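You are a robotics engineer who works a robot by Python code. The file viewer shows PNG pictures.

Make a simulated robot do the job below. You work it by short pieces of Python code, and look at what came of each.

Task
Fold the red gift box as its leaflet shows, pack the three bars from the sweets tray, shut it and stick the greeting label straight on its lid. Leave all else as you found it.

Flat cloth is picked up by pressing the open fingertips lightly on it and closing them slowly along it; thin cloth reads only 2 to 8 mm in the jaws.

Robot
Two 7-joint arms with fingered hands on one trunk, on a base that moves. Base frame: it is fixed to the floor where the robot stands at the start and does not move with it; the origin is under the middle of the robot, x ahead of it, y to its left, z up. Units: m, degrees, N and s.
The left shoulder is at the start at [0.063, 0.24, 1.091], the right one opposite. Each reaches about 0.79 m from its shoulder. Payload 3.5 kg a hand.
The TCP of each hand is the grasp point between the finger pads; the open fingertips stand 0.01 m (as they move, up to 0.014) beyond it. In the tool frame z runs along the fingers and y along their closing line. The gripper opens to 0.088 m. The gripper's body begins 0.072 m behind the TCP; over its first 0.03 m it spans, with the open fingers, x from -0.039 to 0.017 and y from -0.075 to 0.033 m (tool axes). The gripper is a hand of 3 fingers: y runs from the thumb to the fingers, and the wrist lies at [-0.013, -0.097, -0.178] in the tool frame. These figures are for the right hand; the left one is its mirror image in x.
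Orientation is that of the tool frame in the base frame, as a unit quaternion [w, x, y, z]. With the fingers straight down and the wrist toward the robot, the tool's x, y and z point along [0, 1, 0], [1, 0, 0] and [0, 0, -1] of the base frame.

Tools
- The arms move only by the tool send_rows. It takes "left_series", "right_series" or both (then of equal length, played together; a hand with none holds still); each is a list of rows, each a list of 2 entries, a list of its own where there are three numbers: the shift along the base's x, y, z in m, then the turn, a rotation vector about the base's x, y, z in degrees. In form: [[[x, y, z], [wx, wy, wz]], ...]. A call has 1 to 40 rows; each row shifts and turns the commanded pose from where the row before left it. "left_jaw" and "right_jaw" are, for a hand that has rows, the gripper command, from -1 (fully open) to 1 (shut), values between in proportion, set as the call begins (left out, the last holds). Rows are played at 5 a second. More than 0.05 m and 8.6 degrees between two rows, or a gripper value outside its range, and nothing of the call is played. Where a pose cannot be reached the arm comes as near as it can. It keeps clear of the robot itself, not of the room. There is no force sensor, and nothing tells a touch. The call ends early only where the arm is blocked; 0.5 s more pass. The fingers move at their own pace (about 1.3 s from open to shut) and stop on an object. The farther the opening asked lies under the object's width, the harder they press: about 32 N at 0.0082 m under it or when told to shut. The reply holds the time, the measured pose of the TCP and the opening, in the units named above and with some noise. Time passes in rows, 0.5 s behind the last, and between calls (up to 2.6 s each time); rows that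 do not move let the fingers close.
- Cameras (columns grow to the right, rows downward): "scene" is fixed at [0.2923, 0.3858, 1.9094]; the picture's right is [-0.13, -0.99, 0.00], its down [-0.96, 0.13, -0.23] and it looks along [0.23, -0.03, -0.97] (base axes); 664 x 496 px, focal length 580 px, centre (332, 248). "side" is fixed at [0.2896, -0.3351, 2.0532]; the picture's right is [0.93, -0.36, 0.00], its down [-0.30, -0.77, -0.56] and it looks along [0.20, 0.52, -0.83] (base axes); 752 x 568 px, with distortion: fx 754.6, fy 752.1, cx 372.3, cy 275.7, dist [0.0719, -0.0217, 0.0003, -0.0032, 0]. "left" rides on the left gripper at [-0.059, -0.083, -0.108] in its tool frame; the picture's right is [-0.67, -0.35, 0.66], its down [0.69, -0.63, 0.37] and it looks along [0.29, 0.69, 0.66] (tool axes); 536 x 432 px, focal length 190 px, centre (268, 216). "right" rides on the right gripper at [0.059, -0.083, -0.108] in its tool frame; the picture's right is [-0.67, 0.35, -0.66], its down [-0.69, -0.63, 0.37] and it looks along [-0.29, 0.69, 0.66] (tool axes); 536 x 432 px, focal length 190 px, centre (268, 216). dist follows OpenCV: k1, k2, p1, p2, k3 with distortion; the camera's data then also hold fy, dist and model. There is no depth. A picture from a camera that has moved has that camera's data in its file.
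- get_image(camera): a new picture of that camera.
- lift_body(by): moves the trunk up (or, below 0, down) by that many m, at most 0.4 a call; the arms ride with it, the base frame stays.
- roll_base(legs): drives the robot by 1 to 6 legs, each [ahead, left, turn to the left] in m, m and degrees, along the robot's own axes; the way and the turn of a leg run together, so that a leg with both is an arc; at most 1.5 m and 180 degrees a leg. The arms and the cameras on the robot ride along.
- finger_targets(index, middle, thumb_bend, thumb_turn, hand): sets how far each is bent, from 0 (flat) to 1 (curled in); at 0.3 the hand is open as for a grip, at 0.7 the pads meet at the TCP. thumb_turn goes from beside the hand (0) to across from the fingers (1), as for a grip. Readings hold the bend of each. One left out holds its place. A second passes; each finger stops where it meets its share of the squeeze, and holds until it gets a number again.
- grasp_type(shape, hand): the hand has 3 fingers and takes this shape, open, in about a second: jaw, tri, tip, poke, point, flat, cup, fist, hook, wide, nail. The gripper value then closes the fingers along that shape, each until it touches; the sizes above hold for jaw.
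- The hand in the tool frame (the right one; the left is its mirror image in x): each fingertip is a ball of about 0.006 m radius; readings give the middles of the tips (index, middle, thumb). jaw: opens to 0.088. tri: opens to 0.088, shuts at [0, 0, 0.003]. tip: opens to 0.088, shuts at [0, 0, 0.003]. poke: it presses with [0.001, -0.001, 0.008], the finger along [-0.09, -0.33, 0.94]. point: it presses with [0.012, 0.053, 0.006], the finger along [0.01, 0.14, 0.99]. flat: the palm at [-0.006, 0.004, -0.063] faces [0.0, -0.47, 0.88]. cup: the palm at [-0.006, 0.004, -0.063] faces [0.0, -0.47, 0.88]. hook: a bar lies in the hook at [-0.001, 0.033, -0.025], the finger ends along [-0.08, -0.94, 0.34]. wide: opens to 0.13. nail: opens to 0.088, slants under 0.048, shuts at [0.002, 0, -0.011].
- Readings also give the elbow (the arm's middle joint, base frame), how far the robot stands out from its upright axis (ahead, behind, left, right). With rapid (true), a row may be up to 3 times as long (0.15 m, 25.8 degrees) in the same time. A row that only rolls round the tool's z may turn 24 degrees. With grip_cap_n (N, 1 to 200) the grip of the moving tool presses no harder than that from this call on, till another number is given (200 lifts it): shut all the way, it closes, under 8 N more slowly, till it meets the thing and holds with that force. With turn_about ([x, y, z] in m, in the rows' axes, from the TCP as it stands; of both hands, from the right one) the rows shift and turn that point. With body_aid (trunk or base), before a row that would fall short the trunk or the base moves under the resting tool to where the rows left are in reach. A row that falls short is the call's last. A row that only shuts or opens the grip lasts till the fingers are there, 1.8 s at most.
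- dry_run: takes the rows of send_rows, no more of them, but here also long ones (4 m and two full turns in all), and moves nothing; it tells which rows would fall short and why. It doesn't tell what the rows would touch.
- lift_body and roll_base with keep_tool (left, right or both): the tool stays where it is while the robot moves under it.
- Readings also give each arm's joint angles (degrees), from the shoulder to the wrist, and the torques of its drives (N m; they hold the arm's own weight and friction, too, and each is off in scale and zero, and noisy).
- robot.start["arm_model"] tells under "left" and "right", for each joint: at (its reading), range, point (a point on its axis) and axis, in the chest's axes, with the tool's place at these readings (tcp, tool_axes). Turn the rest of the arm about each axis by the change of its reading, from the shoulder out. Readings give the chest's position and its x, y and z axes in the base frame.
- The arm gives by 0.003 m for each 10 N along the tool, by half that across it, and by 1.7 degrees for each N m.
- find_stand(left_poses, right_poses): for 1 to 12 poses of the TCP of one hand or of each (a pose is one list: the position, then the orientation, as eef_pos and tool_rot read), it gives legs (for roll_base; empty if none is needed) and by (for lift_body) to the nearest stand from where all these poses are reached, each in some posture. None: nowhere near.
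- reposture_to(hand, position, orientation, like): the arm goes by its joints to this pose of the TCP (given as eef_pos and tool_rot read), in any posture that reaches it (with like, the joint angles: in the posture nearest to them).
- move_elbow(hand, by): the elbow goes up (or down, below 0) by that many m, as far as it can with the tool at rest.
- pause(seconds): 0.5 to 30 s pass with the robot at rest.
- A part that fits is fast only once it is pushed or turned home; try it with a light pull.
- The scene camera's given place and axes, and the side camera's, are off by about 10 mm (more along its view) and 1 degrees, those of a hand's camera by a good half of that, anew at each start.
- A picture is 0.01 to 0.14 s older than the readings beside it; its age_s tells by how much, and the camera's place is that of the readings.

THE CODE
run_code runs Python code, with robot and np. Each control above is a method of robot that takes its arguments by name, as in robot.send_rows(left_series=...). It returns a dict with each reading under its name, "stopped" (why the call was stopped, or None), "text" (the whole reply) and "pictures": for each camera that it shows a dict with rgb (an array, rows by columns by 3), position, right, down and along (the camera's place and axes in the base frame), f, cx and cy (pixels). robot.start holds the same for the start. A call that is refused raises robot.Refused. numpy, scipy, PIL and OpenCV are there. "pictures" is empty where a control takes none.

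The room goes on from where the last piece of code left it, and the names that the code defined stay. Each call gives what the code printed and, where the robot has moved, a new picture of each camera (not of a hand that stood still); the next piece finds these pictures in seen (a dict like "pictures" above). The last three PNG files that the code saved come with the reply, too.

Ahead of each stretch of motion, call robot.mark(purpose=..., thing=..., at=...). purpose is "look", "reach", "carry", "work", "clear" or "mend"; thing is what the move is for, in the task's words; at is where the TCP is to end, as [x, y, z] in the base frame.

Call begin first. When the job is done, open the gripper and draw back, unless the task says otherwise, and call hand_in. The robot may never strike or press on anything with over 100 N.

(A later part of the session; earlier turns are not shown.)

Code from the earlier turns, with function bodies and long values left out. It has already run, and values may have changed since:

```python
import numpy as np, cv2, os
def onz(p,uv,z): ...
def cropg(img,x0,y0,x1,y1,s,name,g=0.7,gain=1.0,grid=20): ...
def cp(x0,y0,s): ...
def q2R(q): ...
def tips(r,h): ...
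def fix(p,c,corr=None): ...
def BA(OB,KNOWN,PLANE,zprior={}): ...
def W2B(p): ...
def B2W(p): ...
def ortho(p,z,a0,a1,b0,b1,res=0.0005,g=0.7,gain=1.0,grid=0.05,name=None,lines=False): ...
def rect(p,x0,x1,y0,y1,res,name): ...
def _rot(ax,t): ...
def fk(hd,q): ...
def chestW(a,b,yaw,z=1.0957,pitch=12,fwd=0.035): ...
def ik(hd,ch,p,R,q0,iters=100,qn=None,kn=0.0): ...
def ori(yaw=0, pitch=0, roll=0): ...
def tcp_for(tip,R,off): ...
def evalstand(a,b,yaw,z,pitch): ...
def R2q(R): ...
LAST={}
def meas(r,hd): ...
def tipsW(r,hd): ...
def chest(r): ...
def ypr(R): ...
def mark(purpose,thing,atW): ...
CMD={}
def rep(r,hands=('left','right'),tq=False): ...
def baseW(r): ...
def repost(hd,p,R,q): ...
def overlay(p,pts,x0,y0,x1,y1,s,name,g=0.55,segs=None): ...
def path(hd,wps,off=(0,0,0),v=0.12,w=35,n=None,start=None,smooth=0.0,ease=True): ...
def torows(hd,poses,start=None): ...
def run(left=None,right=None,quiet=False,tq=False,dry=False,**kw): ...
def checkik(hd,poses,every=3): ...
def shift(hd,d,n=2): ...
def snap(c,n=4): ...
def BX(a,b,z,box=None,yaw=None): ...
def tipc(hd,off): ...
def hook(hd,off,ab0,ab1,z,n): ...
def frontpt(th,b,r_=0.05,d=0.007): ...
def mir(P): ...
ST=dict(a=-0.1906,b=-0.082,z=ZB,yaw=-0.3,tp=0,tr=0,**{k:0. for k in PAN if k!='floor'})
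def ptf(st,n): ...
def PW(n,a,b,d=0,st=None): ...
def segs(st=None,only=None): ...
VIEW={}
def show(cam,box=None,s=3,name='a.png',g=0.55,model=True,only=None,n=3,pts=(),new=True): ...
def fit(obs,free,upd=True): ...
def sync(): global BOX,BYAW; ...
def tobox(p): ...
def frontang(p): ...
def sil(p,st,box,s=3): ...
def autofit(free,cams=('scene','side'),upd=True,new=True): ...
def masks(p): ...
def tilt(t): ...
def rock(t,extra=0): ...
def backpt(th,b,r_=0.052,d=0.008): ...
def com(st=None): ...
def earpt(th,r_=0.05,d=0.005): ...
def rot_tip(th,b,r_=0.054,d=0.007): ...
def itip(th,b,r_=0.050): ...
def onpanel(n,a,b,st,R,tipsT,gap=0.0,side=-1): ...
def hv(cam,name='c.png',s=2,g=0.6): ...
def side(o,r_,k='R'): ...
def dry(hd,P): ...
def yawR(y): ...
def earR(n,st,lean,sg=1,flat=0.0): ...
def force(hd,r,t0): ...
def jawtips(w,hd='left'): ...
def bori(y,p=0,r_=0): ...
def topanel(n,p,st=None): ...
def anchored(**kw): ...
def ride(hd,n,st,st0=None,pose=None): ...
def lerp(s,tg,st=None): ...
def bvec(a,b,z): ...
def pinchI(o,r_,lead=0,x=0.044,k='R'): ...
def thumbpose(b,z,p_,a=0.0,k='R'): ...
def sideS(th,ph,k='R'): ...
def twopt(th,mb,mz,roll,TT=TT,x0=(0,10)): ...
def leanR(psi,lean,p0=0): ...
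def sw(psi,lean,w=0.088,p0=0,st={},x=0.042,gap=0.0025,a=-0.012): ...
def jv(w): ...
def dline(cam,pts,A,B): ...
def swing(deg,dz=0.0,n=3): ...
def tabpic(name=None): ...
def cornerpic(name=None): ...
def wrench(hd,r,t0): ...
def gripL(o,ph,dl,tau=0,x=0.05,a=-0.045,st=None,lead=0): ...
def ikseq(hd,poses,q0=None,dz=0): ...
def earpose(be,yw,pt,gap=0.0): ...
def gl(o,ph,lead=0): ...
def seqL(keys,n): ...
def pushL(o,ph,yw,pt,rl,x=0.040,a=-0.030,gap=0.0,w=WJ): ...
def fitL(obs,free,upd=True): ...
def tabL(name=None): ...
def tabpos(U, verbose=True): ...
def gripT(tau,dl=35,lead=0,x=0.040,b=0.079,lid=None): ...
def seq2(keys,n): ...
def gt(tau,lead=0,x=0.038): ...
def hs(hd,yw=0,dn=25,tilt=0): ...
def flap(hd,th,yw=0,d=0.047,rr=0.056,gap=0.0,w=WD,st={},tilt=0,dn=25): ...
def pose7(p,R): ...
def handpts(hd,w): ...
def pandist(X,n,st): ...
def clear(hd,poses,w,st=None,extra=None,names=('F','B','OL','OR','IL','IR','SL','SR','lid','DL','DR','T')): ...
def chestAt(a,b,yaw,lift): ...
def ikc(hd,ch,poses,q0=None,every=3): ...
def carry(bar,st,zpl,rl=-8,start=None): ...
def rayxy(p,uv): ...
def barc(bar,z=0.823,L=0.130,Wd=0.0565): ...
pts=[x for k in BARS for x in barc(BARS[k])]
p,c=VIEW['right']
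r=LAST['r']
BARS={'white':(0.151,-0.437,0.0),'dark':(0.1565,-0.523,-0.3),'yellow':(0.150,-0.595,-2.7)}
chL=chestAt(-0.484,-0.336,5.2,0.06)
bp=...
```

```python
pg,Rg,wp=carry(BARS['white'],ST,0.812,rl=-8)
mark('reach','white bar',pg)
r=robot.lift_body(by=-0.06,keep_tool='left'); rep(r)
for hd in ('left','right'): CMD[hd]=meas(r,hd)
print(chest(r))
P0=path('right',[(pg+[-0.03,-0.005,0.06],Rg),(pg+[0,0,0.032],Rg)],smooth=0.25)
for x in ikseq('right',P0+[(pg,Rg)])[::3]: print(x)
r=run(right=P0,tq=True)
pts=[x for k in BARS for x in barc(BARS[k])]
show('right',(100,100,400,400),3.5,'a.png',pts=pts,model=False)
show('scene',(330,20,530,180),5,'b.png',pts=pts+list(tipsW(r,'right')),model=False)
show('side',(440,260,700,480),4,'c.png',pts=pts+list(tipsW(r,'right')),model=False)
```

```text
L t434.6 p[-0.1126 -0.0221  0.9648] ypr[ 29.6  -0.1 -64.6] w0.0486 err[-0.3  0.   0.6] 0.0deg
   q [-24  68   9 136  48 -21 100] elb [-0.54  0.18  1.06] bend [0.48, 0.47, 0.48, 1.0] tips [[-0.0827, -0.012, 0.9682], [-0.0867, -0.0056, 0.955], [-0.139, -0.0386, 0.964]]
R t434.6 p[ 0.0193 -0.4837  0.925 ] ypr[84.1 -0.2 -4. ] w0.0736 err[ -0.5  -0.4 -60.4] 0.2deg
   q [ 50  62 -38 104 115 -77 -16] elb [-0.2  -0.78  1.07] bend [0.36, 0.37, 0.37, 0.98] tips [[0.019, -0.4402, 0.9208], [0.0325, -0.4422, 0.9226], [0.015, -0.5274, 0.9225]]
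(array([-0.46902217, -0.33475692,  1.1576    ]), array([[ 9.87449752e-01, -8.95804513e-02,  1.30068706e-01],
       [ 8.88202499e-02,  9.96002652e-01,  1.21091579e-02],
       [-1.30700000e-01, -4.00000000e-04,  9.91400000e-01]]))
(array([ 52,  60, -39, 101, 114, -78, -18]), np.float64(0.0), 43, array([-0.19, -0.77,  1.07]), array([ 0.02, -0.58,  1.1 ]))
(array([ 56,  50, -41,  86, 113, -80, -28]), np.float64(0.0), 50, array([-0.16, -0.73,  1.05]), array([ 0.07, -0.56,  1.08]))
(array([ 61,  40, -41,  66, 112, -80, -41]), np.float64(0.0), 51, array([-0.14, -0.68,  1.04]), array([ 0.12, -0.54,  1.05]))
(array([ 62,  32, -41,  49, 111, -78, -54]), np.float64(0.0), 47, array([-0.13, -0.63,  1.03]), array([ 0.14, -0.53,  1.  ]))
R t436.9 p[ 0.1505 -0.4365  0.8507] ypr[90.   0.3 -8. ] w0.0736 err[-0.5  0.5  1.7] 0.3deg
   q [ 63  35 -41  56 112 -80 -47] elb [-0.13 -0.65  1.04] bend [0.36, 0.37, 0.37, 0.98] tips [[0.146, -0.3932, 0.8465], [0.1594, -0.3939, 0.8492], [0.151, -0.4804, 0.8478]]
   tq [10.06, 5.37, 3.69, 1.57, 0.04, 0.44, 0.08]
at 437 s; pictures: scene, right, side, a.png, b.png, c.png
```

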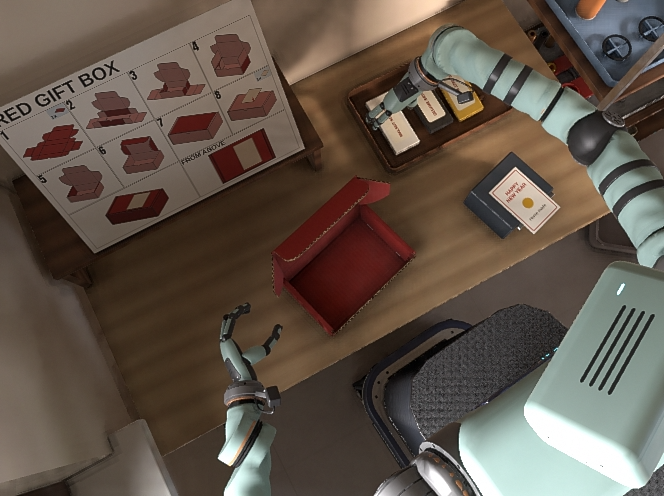

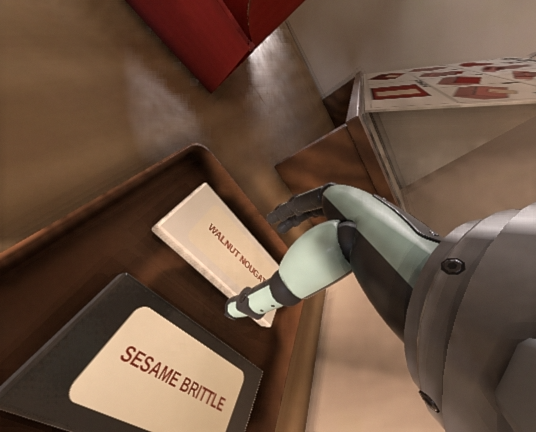

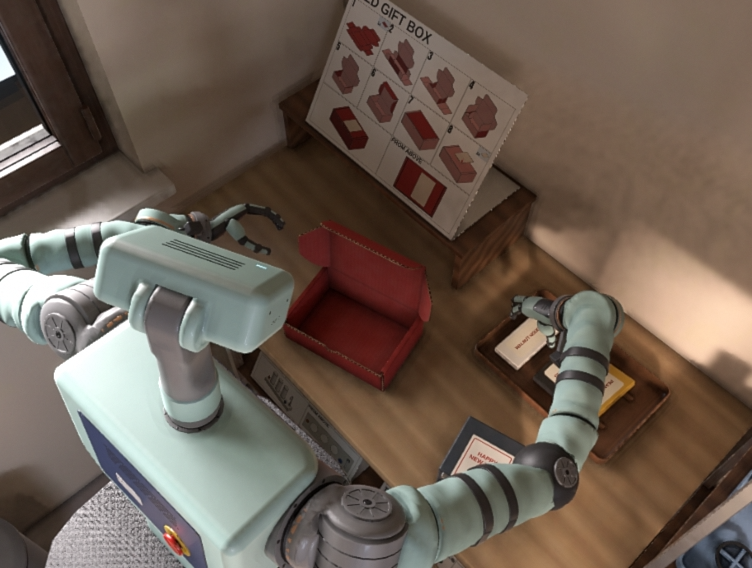

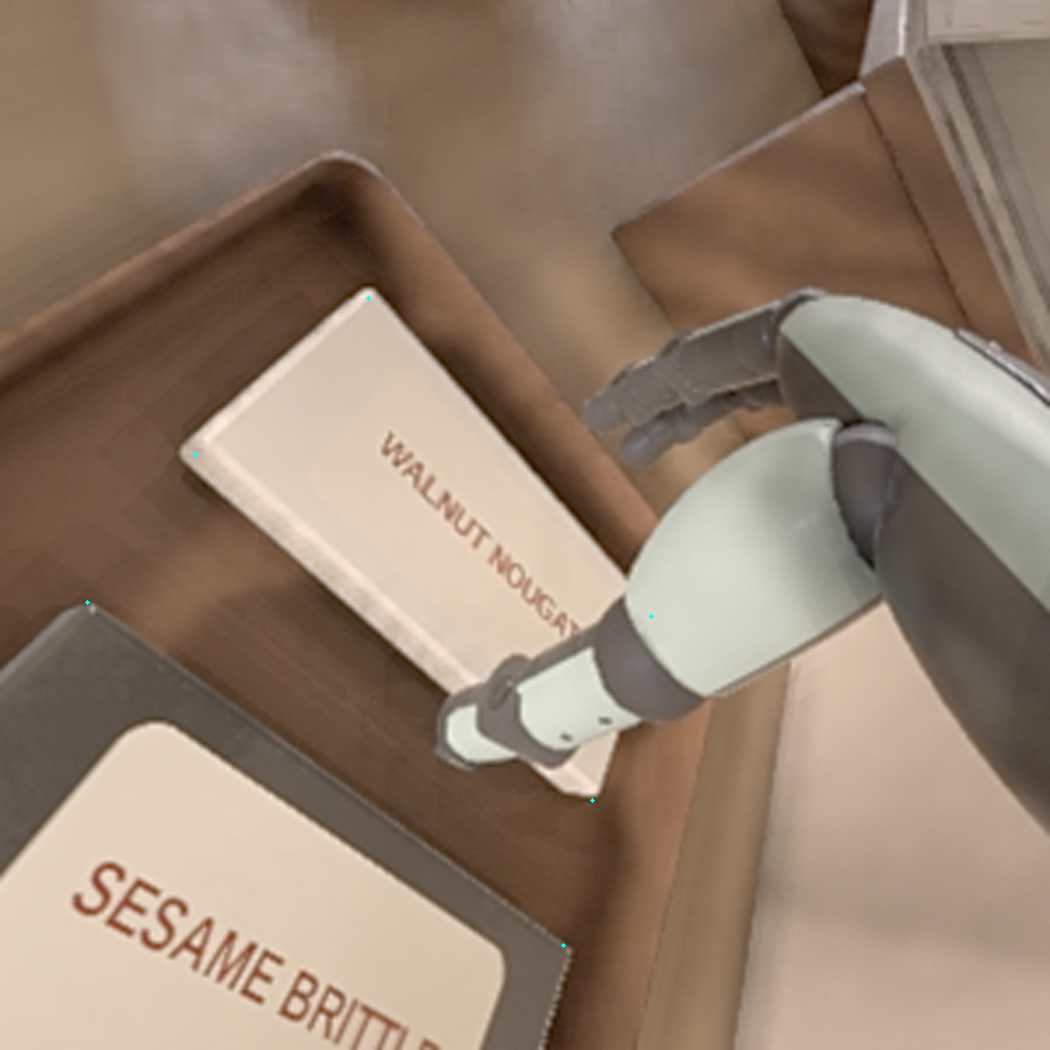

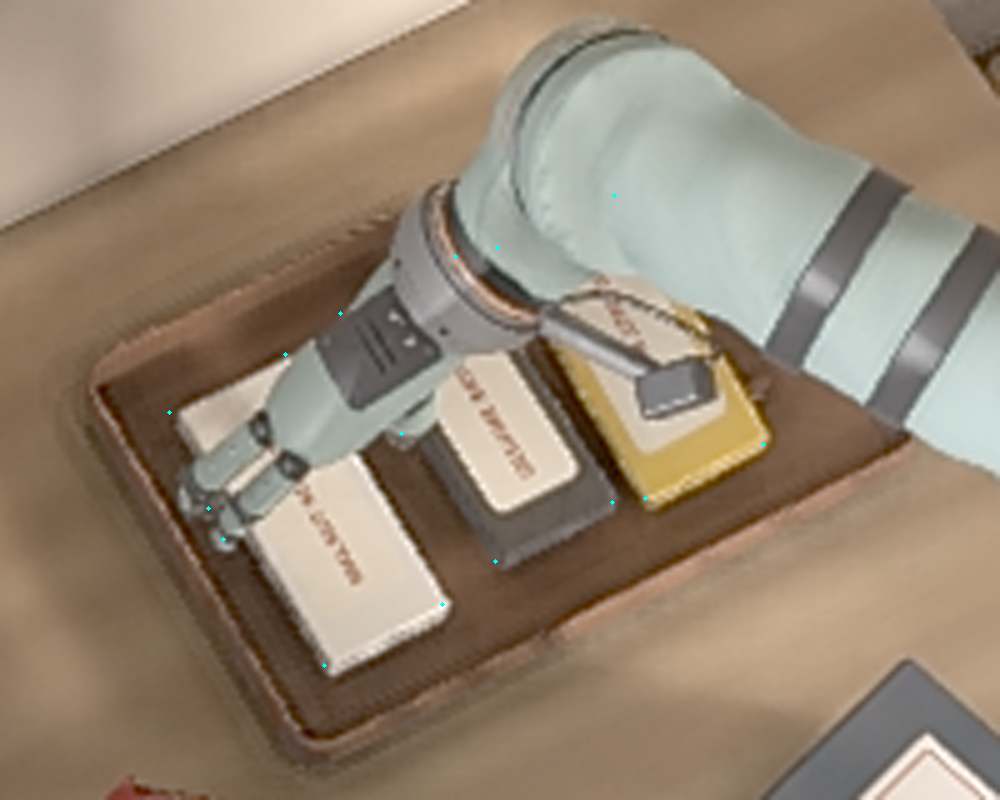

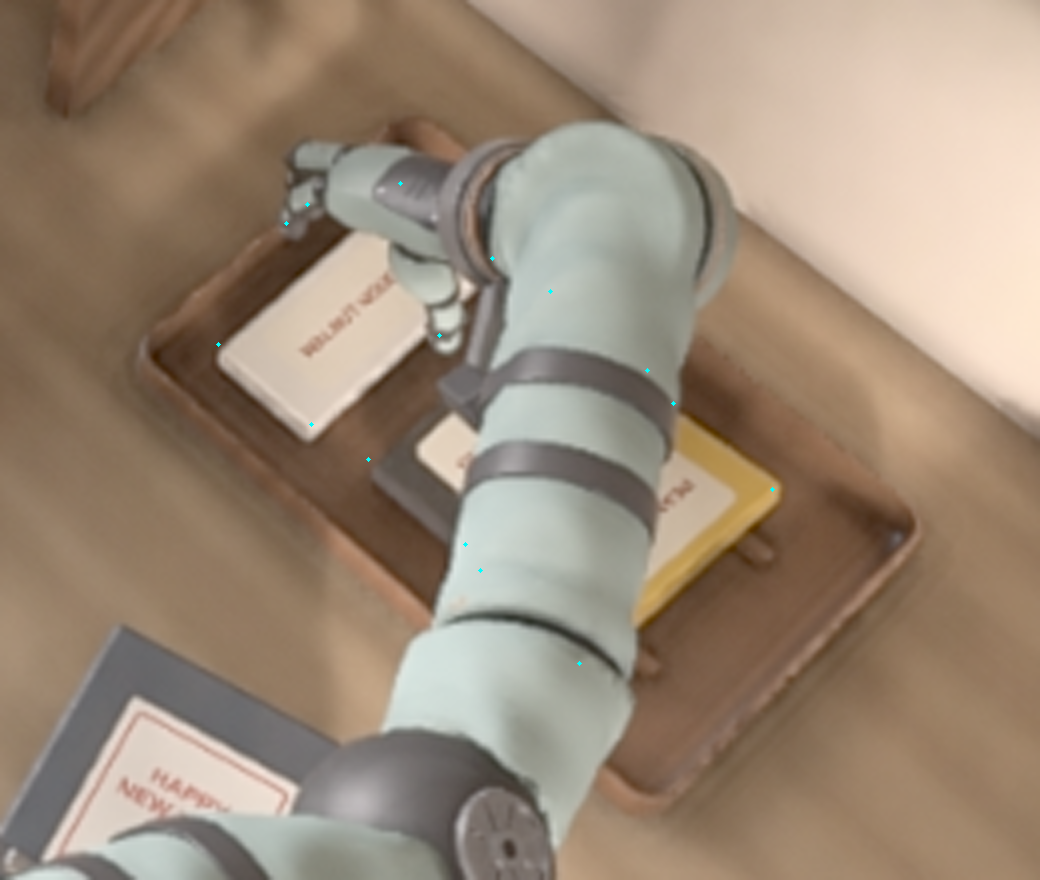

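```python
p,c=VIEW['right']
for uv in [(385,190),(630,495),(350,195),(615,545)]: print(np.round(B2W(onz(p,c(*uv),0.82)),4))
pg=np.array([0.150,-0.4385,0.818])
r=run(right=path('right',[(pg,Rg)],v=0.06),right_jaw=jv(0.070),tq=True)
```

```text
[ 0.0686 -0.3763  0.82  ]
[ 0.1909 -0.3776  0.82  ]
[ 0.0646 -0.3878  0.82  ]
[ 0.1931 -0.3978  0.82  ]
R t438.1 p[ 0.1492 -0.4381  0.8174] ypr[89.8  0.3 -8. ] w0.0717 err[-0.8  0.4 -0.6] 0.3deg
   q [ 61  33 -40  52 111 -78 -52] elb [-0.13 -0.64  1.02] bend [0.38, 0.38, 0.37, 0.98] tips [[0.1453, -0.3968, 0.8129], [0.1598, -0.3963, 0.8159], [0.1491, -0.4798, 0.8143]]
   tq [10.28, 4.26, 3.28, 1.49, 0.07, 0.4, 0.05]
at 438 s; pictures: scene, right, side
```

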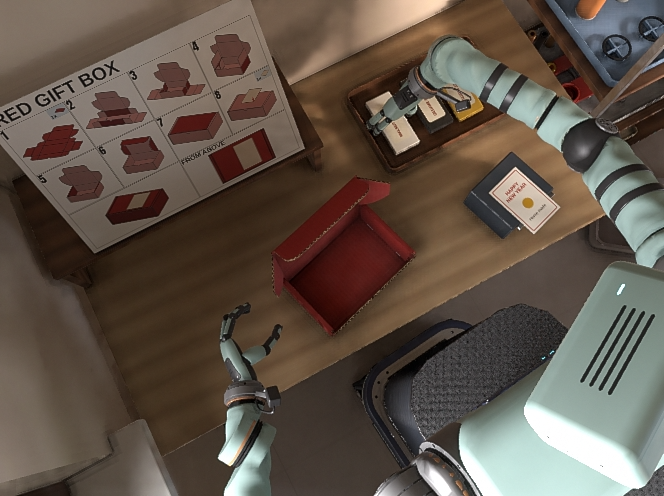

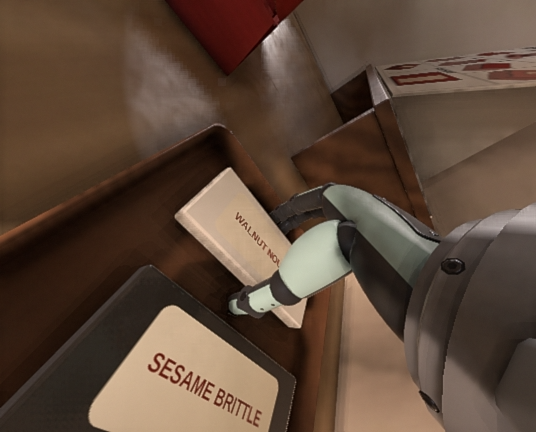

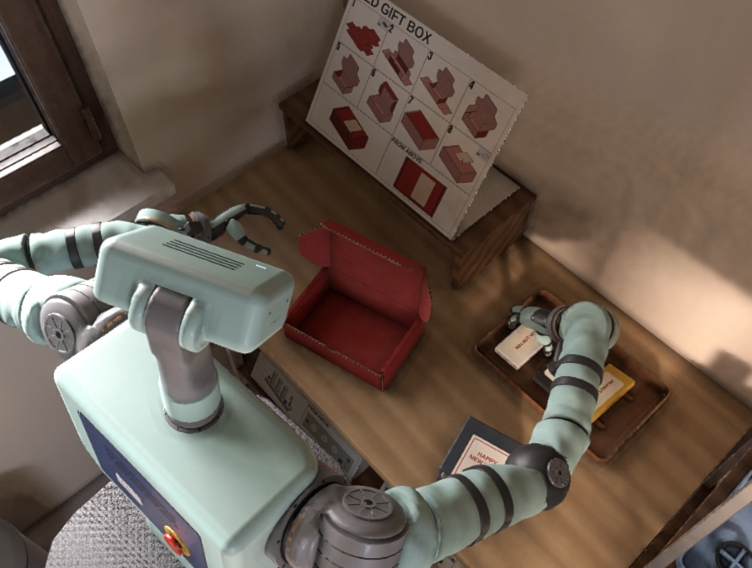

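```python
r=run(right=shift('right',(0,0,0),1),right_jaw=1,grip_cap_n=12,tq=True)
if r['right_width']>0.045:
    pg0,Rg,wp=carry(BARS['white'],ST,0.812,rl=-8)
    mark('carry','white bar',wp[-1][0])
    r=run(right=path('right',[(pg+[-0.004,0,0.045],Rg)],v=0.1),tq=True)
show('right',(100,100,400,400),3.5,'a.png',model=False)
show('side',(440,260,700,480),4,'c.png',model=False)
```

```text
R t439.6 p[ 0.1496 -0.438   0.817 ] ypr[90.  -0.1 -7.9] w0.0512 err[-0.4  0.5 -1. ] 0.1deg
   q [ 61  33 -40  52 111 -78 -52] elb [-0.13 -0.64  1.02] bend [0.48, 0.48, 0.45, 0.99] tips [[0.1448, -0.4085, 0.8141], [0.1597, -0.4082, 0.8158], [0.1501, -0.4727, 0.8147]]
   tq [10.48, 4.55, 3.71, 1.58, 0.19, 0.41, 0.05]
R t440.6 p[ 0.146  -0.4378  0.8624] ypr[90.  -0.1 -7.9] w0.0506 err[ 0.   0.7 -0.6] 0.1deg
   q [ 62  37 -40  60 112 -81 -44] elb [-0.13 -0.66  1.04] bend [0.49, 0.49, 0.45, 0.99] tips [[0.1423, -0.4088, 0.8585], [0.1561, -0.4085, 0.861], [0.1453, -0.4715, 0.8584]]
   tq [11.09, 5.36, 4.44, 1.68, 0.28, 0.4, 0.08]
at 441 s; pictures: scene, right, side, a.png, c.png
```

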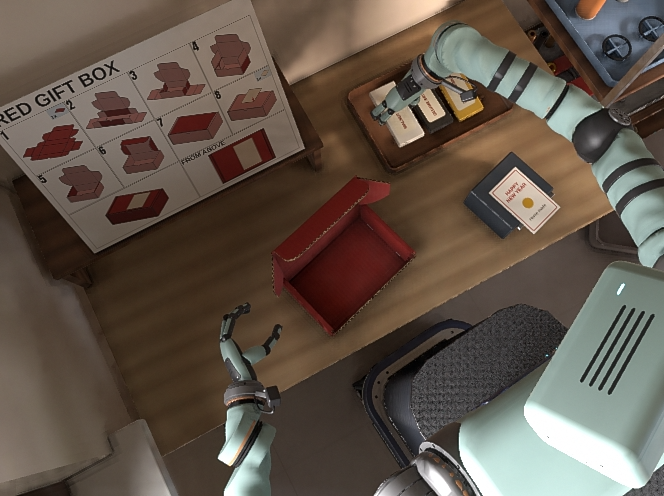

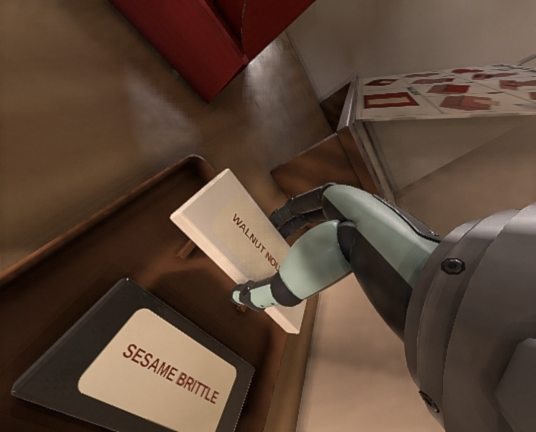

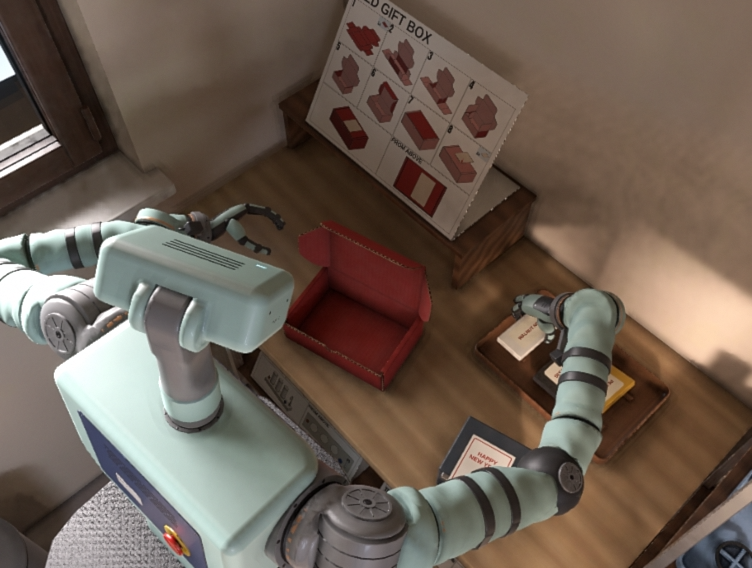

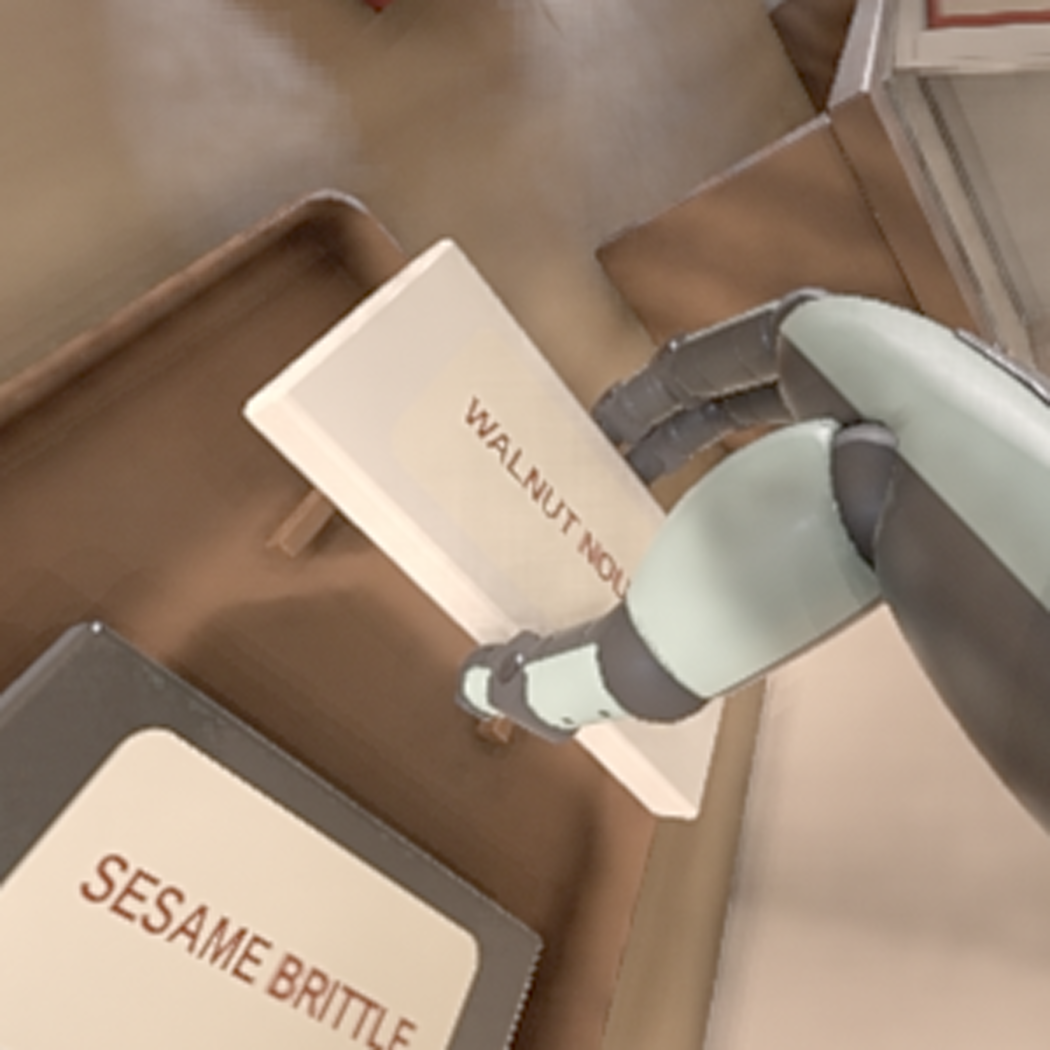

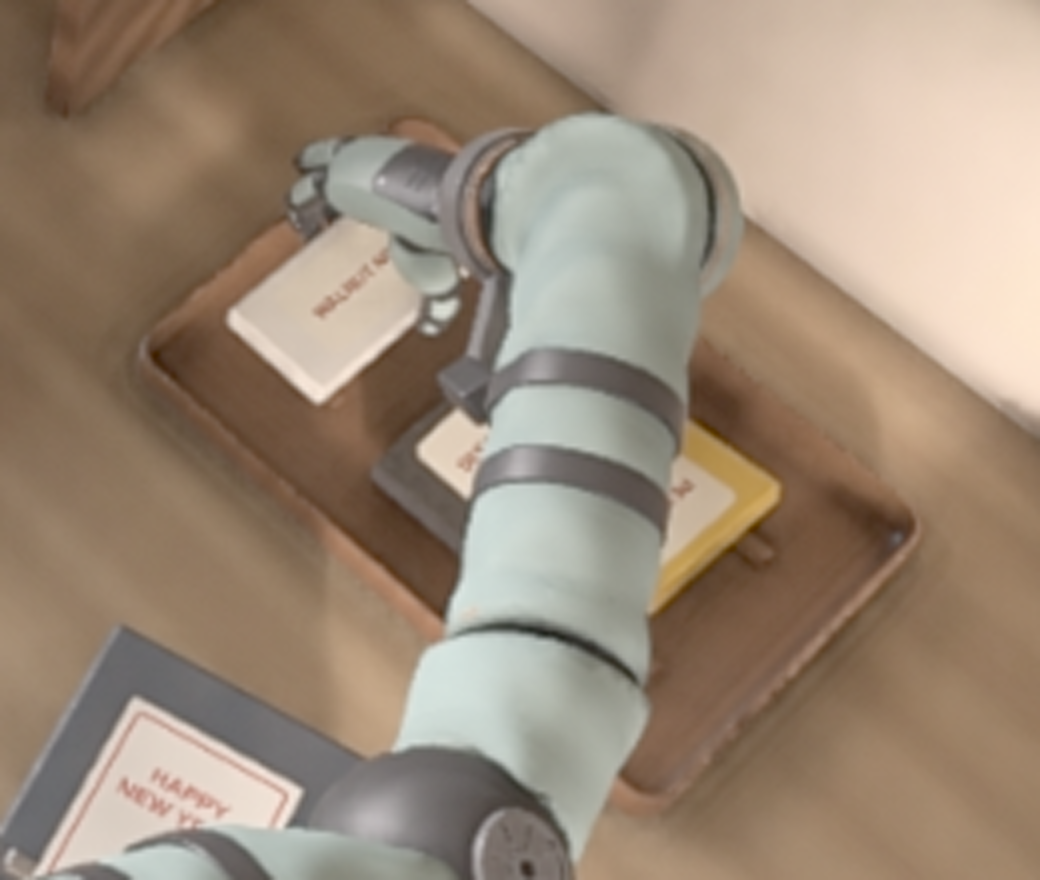

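```python
P1=path('right',wp[1:-1],v=0.18,w=36,smooth=0.3)
clear('right',P1,0.0565,extra=bp)
for x in ikseq('right',P1)[::3]: print(x)
r=run(right=P1,tq=True)
show('right',(60,40,420,400),3,'a.png')
show('scene',(250,150,450,360),5,'b.png')
show('side',(240,180,480,420),4,'c.png')
```

```text
right {'F': '31@15/44', 'OR': '40@10/48', 'SR': '38@10/48', 'DR': '26@11/7'}
(array([ 61,  40, -41,  67, 111, -80, -39]), np.float64(0.0), 52, array([-0.14, -0.68,  1.04]), array([ 0.12, -0.54,  1.05]))
(array([ 55,  53, -40,  93, 106, -76, -17]), np.float64(0.0), 51, array([-0.17, -0.74,  1.06]), array([ 0.05, -0.55,  1.09]))
(array([ 51,  63, -42, 118,  88, -72,  20]), np.float64(0.0001), 25, array([-0.2 , -0.78,  1.07]), array([-0.05, -0.54,  1.11]))
(array([ 55,  57, -51, 135,  72, -94,  70]), np.float64(0.0001), 8, array([-0.18, -0.75,  1.06]), array([-0.14, -0.47,  1.11]))
(array([  67,   34,  -65,  130,   79, -128,  117]), np.float64(0.0001), 13, array([-0.12, -0.63,  1.05]), array([-0.19, -0.36,  1.1 ]))
(array([  74,   18,  -70,  115,   83, -136,  133]), np.float64(0.0), 28, array([-0.11, -0.54,  1.05]), array([-0.19, -0.27,  1.09]))
R t444.8 p[-0.0972 -0.2079  0.9046] ypr[15.6  0.  -7.9] w0.0497 err[-0.3 -0.5 -0.4] 0.1deg
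   q [  78   11  -73  106   82 -134  136] elb [-0.11 -0.5   1.06] bend [0.49, 0.49, 0.46, 0.99] tips [[-0.0703, -0.1965, 0.9008], [-0.0668, -0.2089, 0.9033], [-0.1299, -0.2163, 0.9006]]
   tq [7.95, 1.7, 5.54, 0.98, -0.76, -0.08, 0.01]
at 445 s; pictures: scene, right, side, a.png, b.png, c.png
```

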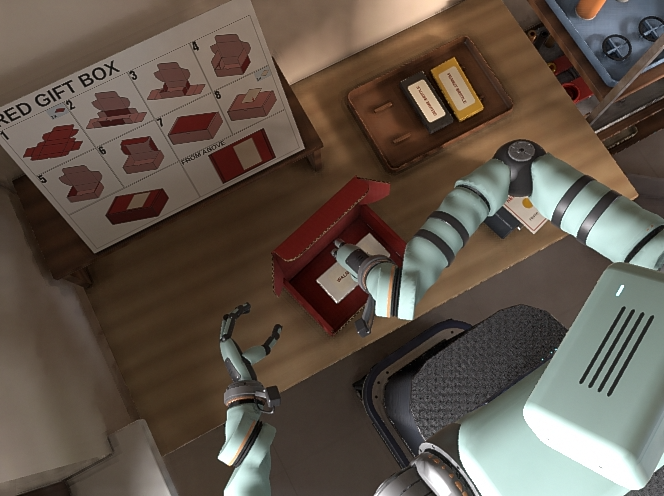

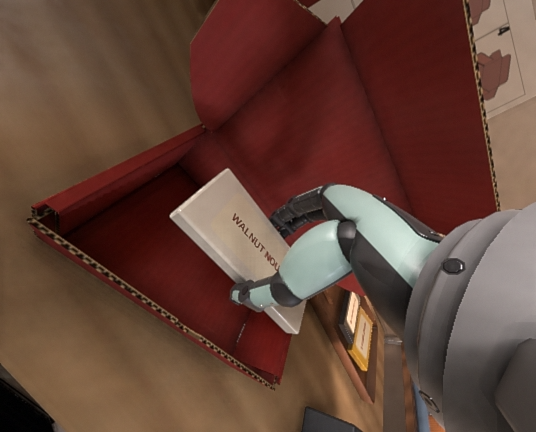

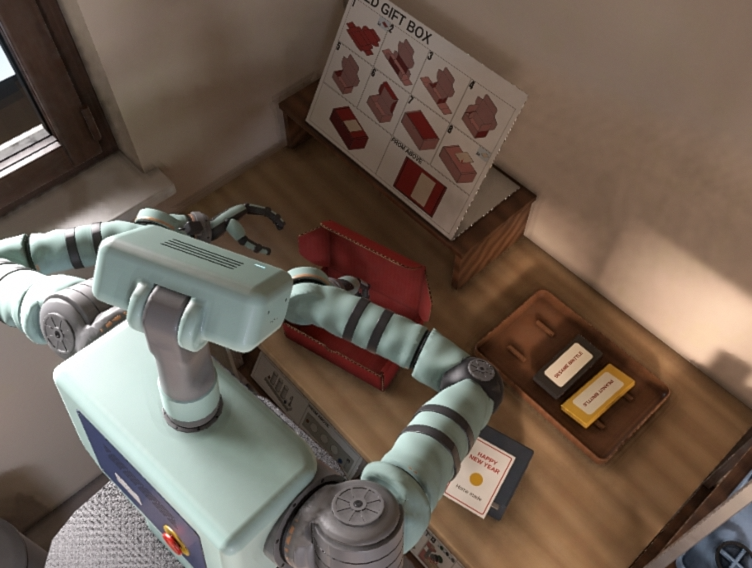

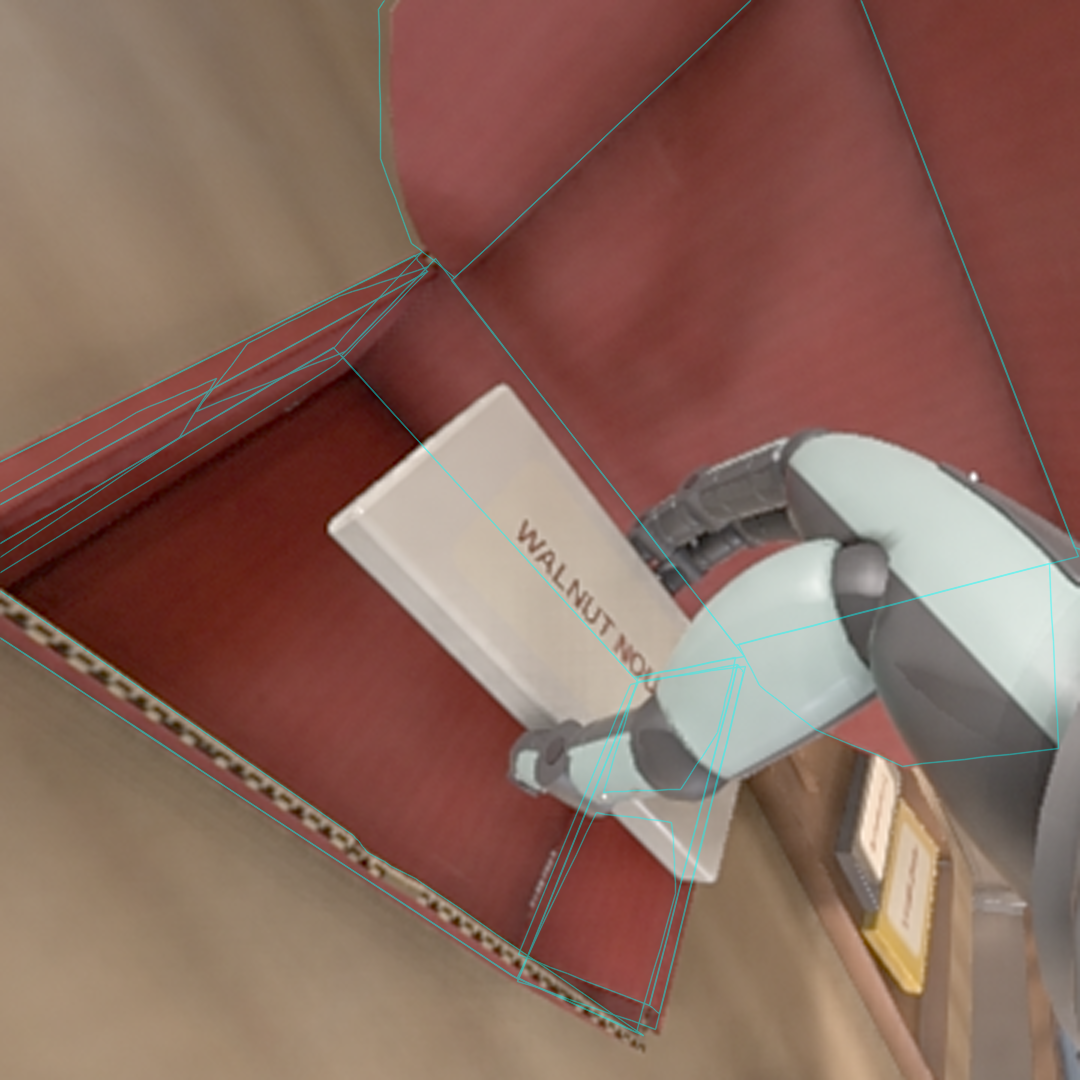

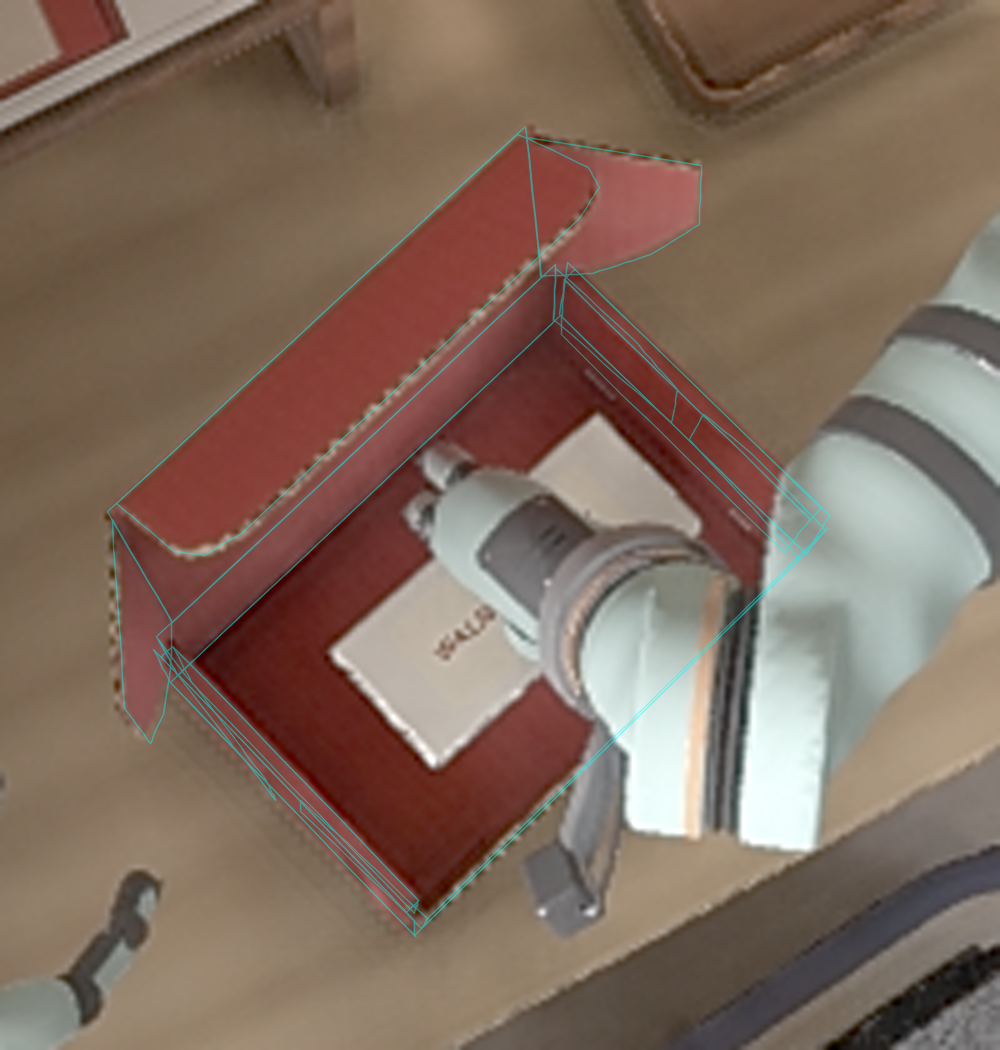

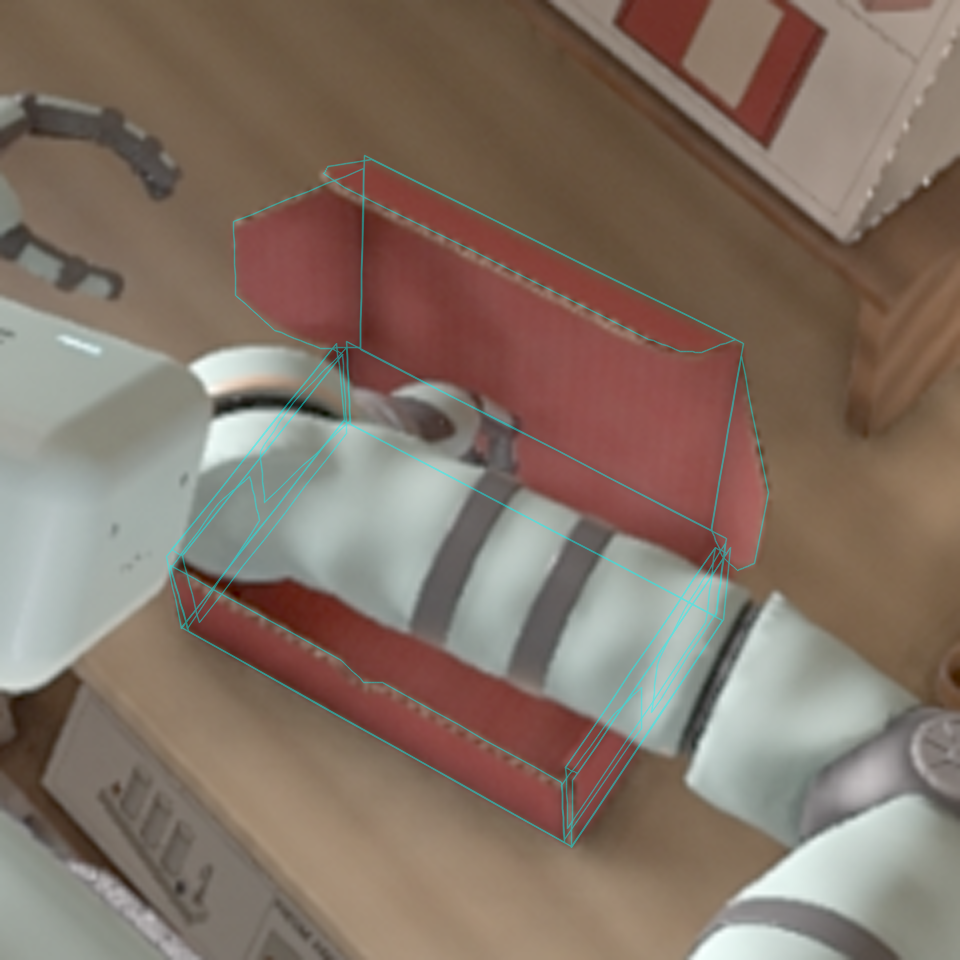

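```python
pl=BX(0.002,0,0.8135)
P2=path('right',[(BX(-0.004,0,0.86),wp[-1][1]),(pl,wp[-1][1])],v=0.10,smooth=0.2)
clear('right',P2,0.07,extra=bp)
r=run(right=P2,tq=True)
show('right',(60,40,420,400),3,'a.png')
```

```text
right {'F': '20@5/18', 'B': '15@5/2', 'OL': '34@5/18', 'IL': '30@5/18', 'IR': '35@2/20', 'SL': '29@5/18', 'SR': '37@1/20', 'lid': '20@3/7'}
R t446.5 p[-0.0833 -0.2032  0.813 ] ypr[15.7  0.2 -8. ] w0.0504 err[ 0.1  0.5 -0.5] 0.2deg
   q [  70    9  -80   95   62 -116  124] elb [-0.14 -0.51  1.02] bend [0.49, 0.49, 0.45, 0.99] tips [[-0.0564, -0.1918, 0.8092], [-0.0529, -0.2042, 0.8117], [-0.1168, -0.2122, 0.8104]]
   tq [6.73, 1.34, 3.65, 0.92, -0.23, 0.02, 0.01]
at 447 s; pictures: scene, right, side, a.png
```

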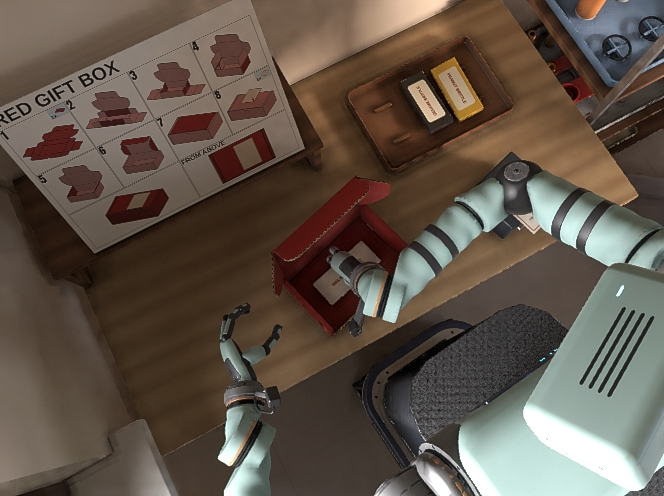

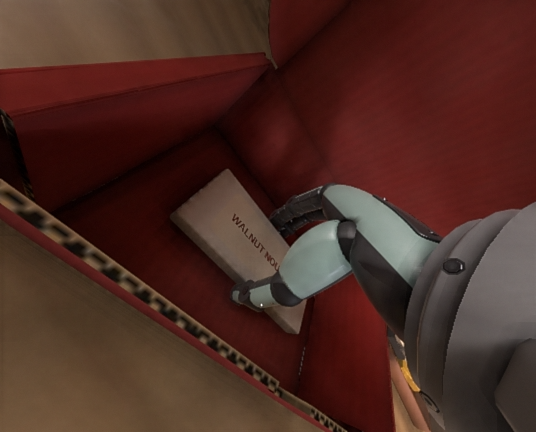

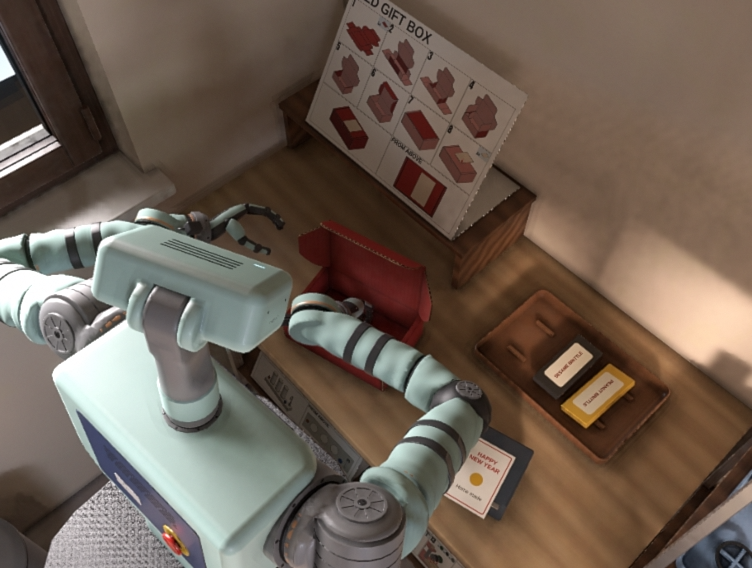

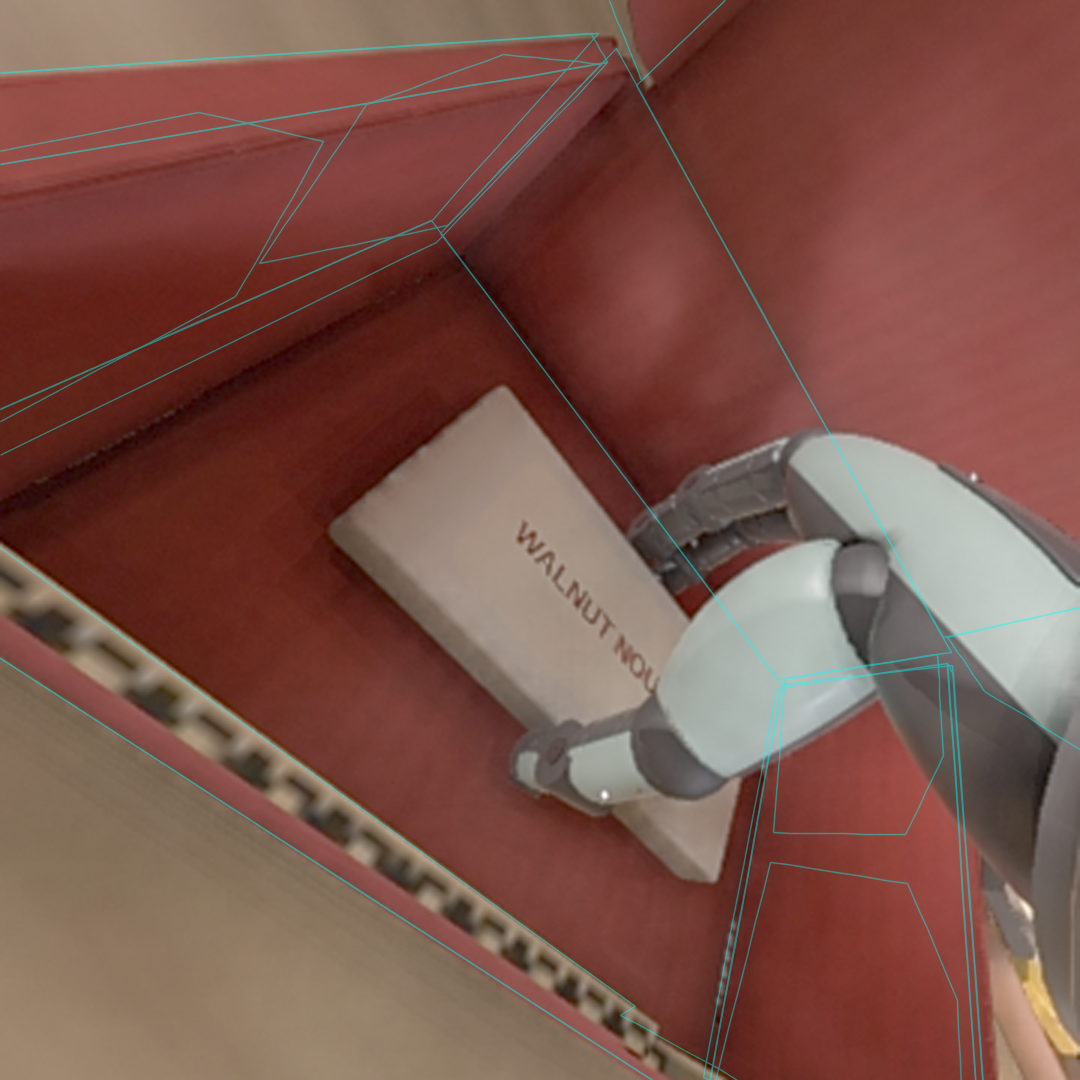

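```python
mark('clear','white bar',BX(-0.012,0,0.905))
r=run(right=shift('right',(0,0,0.0),1),right_jaw=jv(0.067),quiet=True); print(r['right_width'])
pg,Rg,wp=carry(BARS['dark'],ST,0.826,rl=-8)
pg=np.array([0.156,-0.5205,0.818])
mark('reach','dark bar',pg)
back=[(BX(-0.004,0,0.865),wp[-1][1])]+wp[1:-1][::-1]+[(pg+[-0.004,0,0.03],Rg)]
P=path('right',back,v=0.19,w=36,smooth=0.25)
clear('right',P,0.067)
r=run(right=P,tq=True)
pts=[x for k in ('dark','yellow') for x in barc(BARS[k])]
tp=tipsW(r,'right'); 
show('right',(100,100,400,400),3.5,'a.png',pts=pts+[np.r_[x[:2],0.823] for x in tp],model=False)
show('scene',(250,20,530,360),3,'b.png',model=False)
```

```text
0.0674
right {'F': '20@2/10', 'B': '18@0/2', 'lid': '20@0/7', 'DR': '25@8/6'}
R t453.4 p[ 0.1514 -0.5211  0.8483] ypr[89.5  0.1 -7.8] w0.0673 err[-0.6 -0.6  0.3] 0.3deg
   q [ 62  45 -44  54 123 -82 -56] elb [-0.14 -0.69  1.06] bend [0.4, 0.4, 0.39, 0.98] tips [[0.147, -0.4823, 0.8443], [0.1607, -0.4823, 0.8449], [0.1502, -0.561, 0.8452]]
   tq [10.32, 5.84, 3.76, 1.04, 0.1, 0.39, 0.09]
at 453 s; pictures: scene, right, side, a.png, b.png
```

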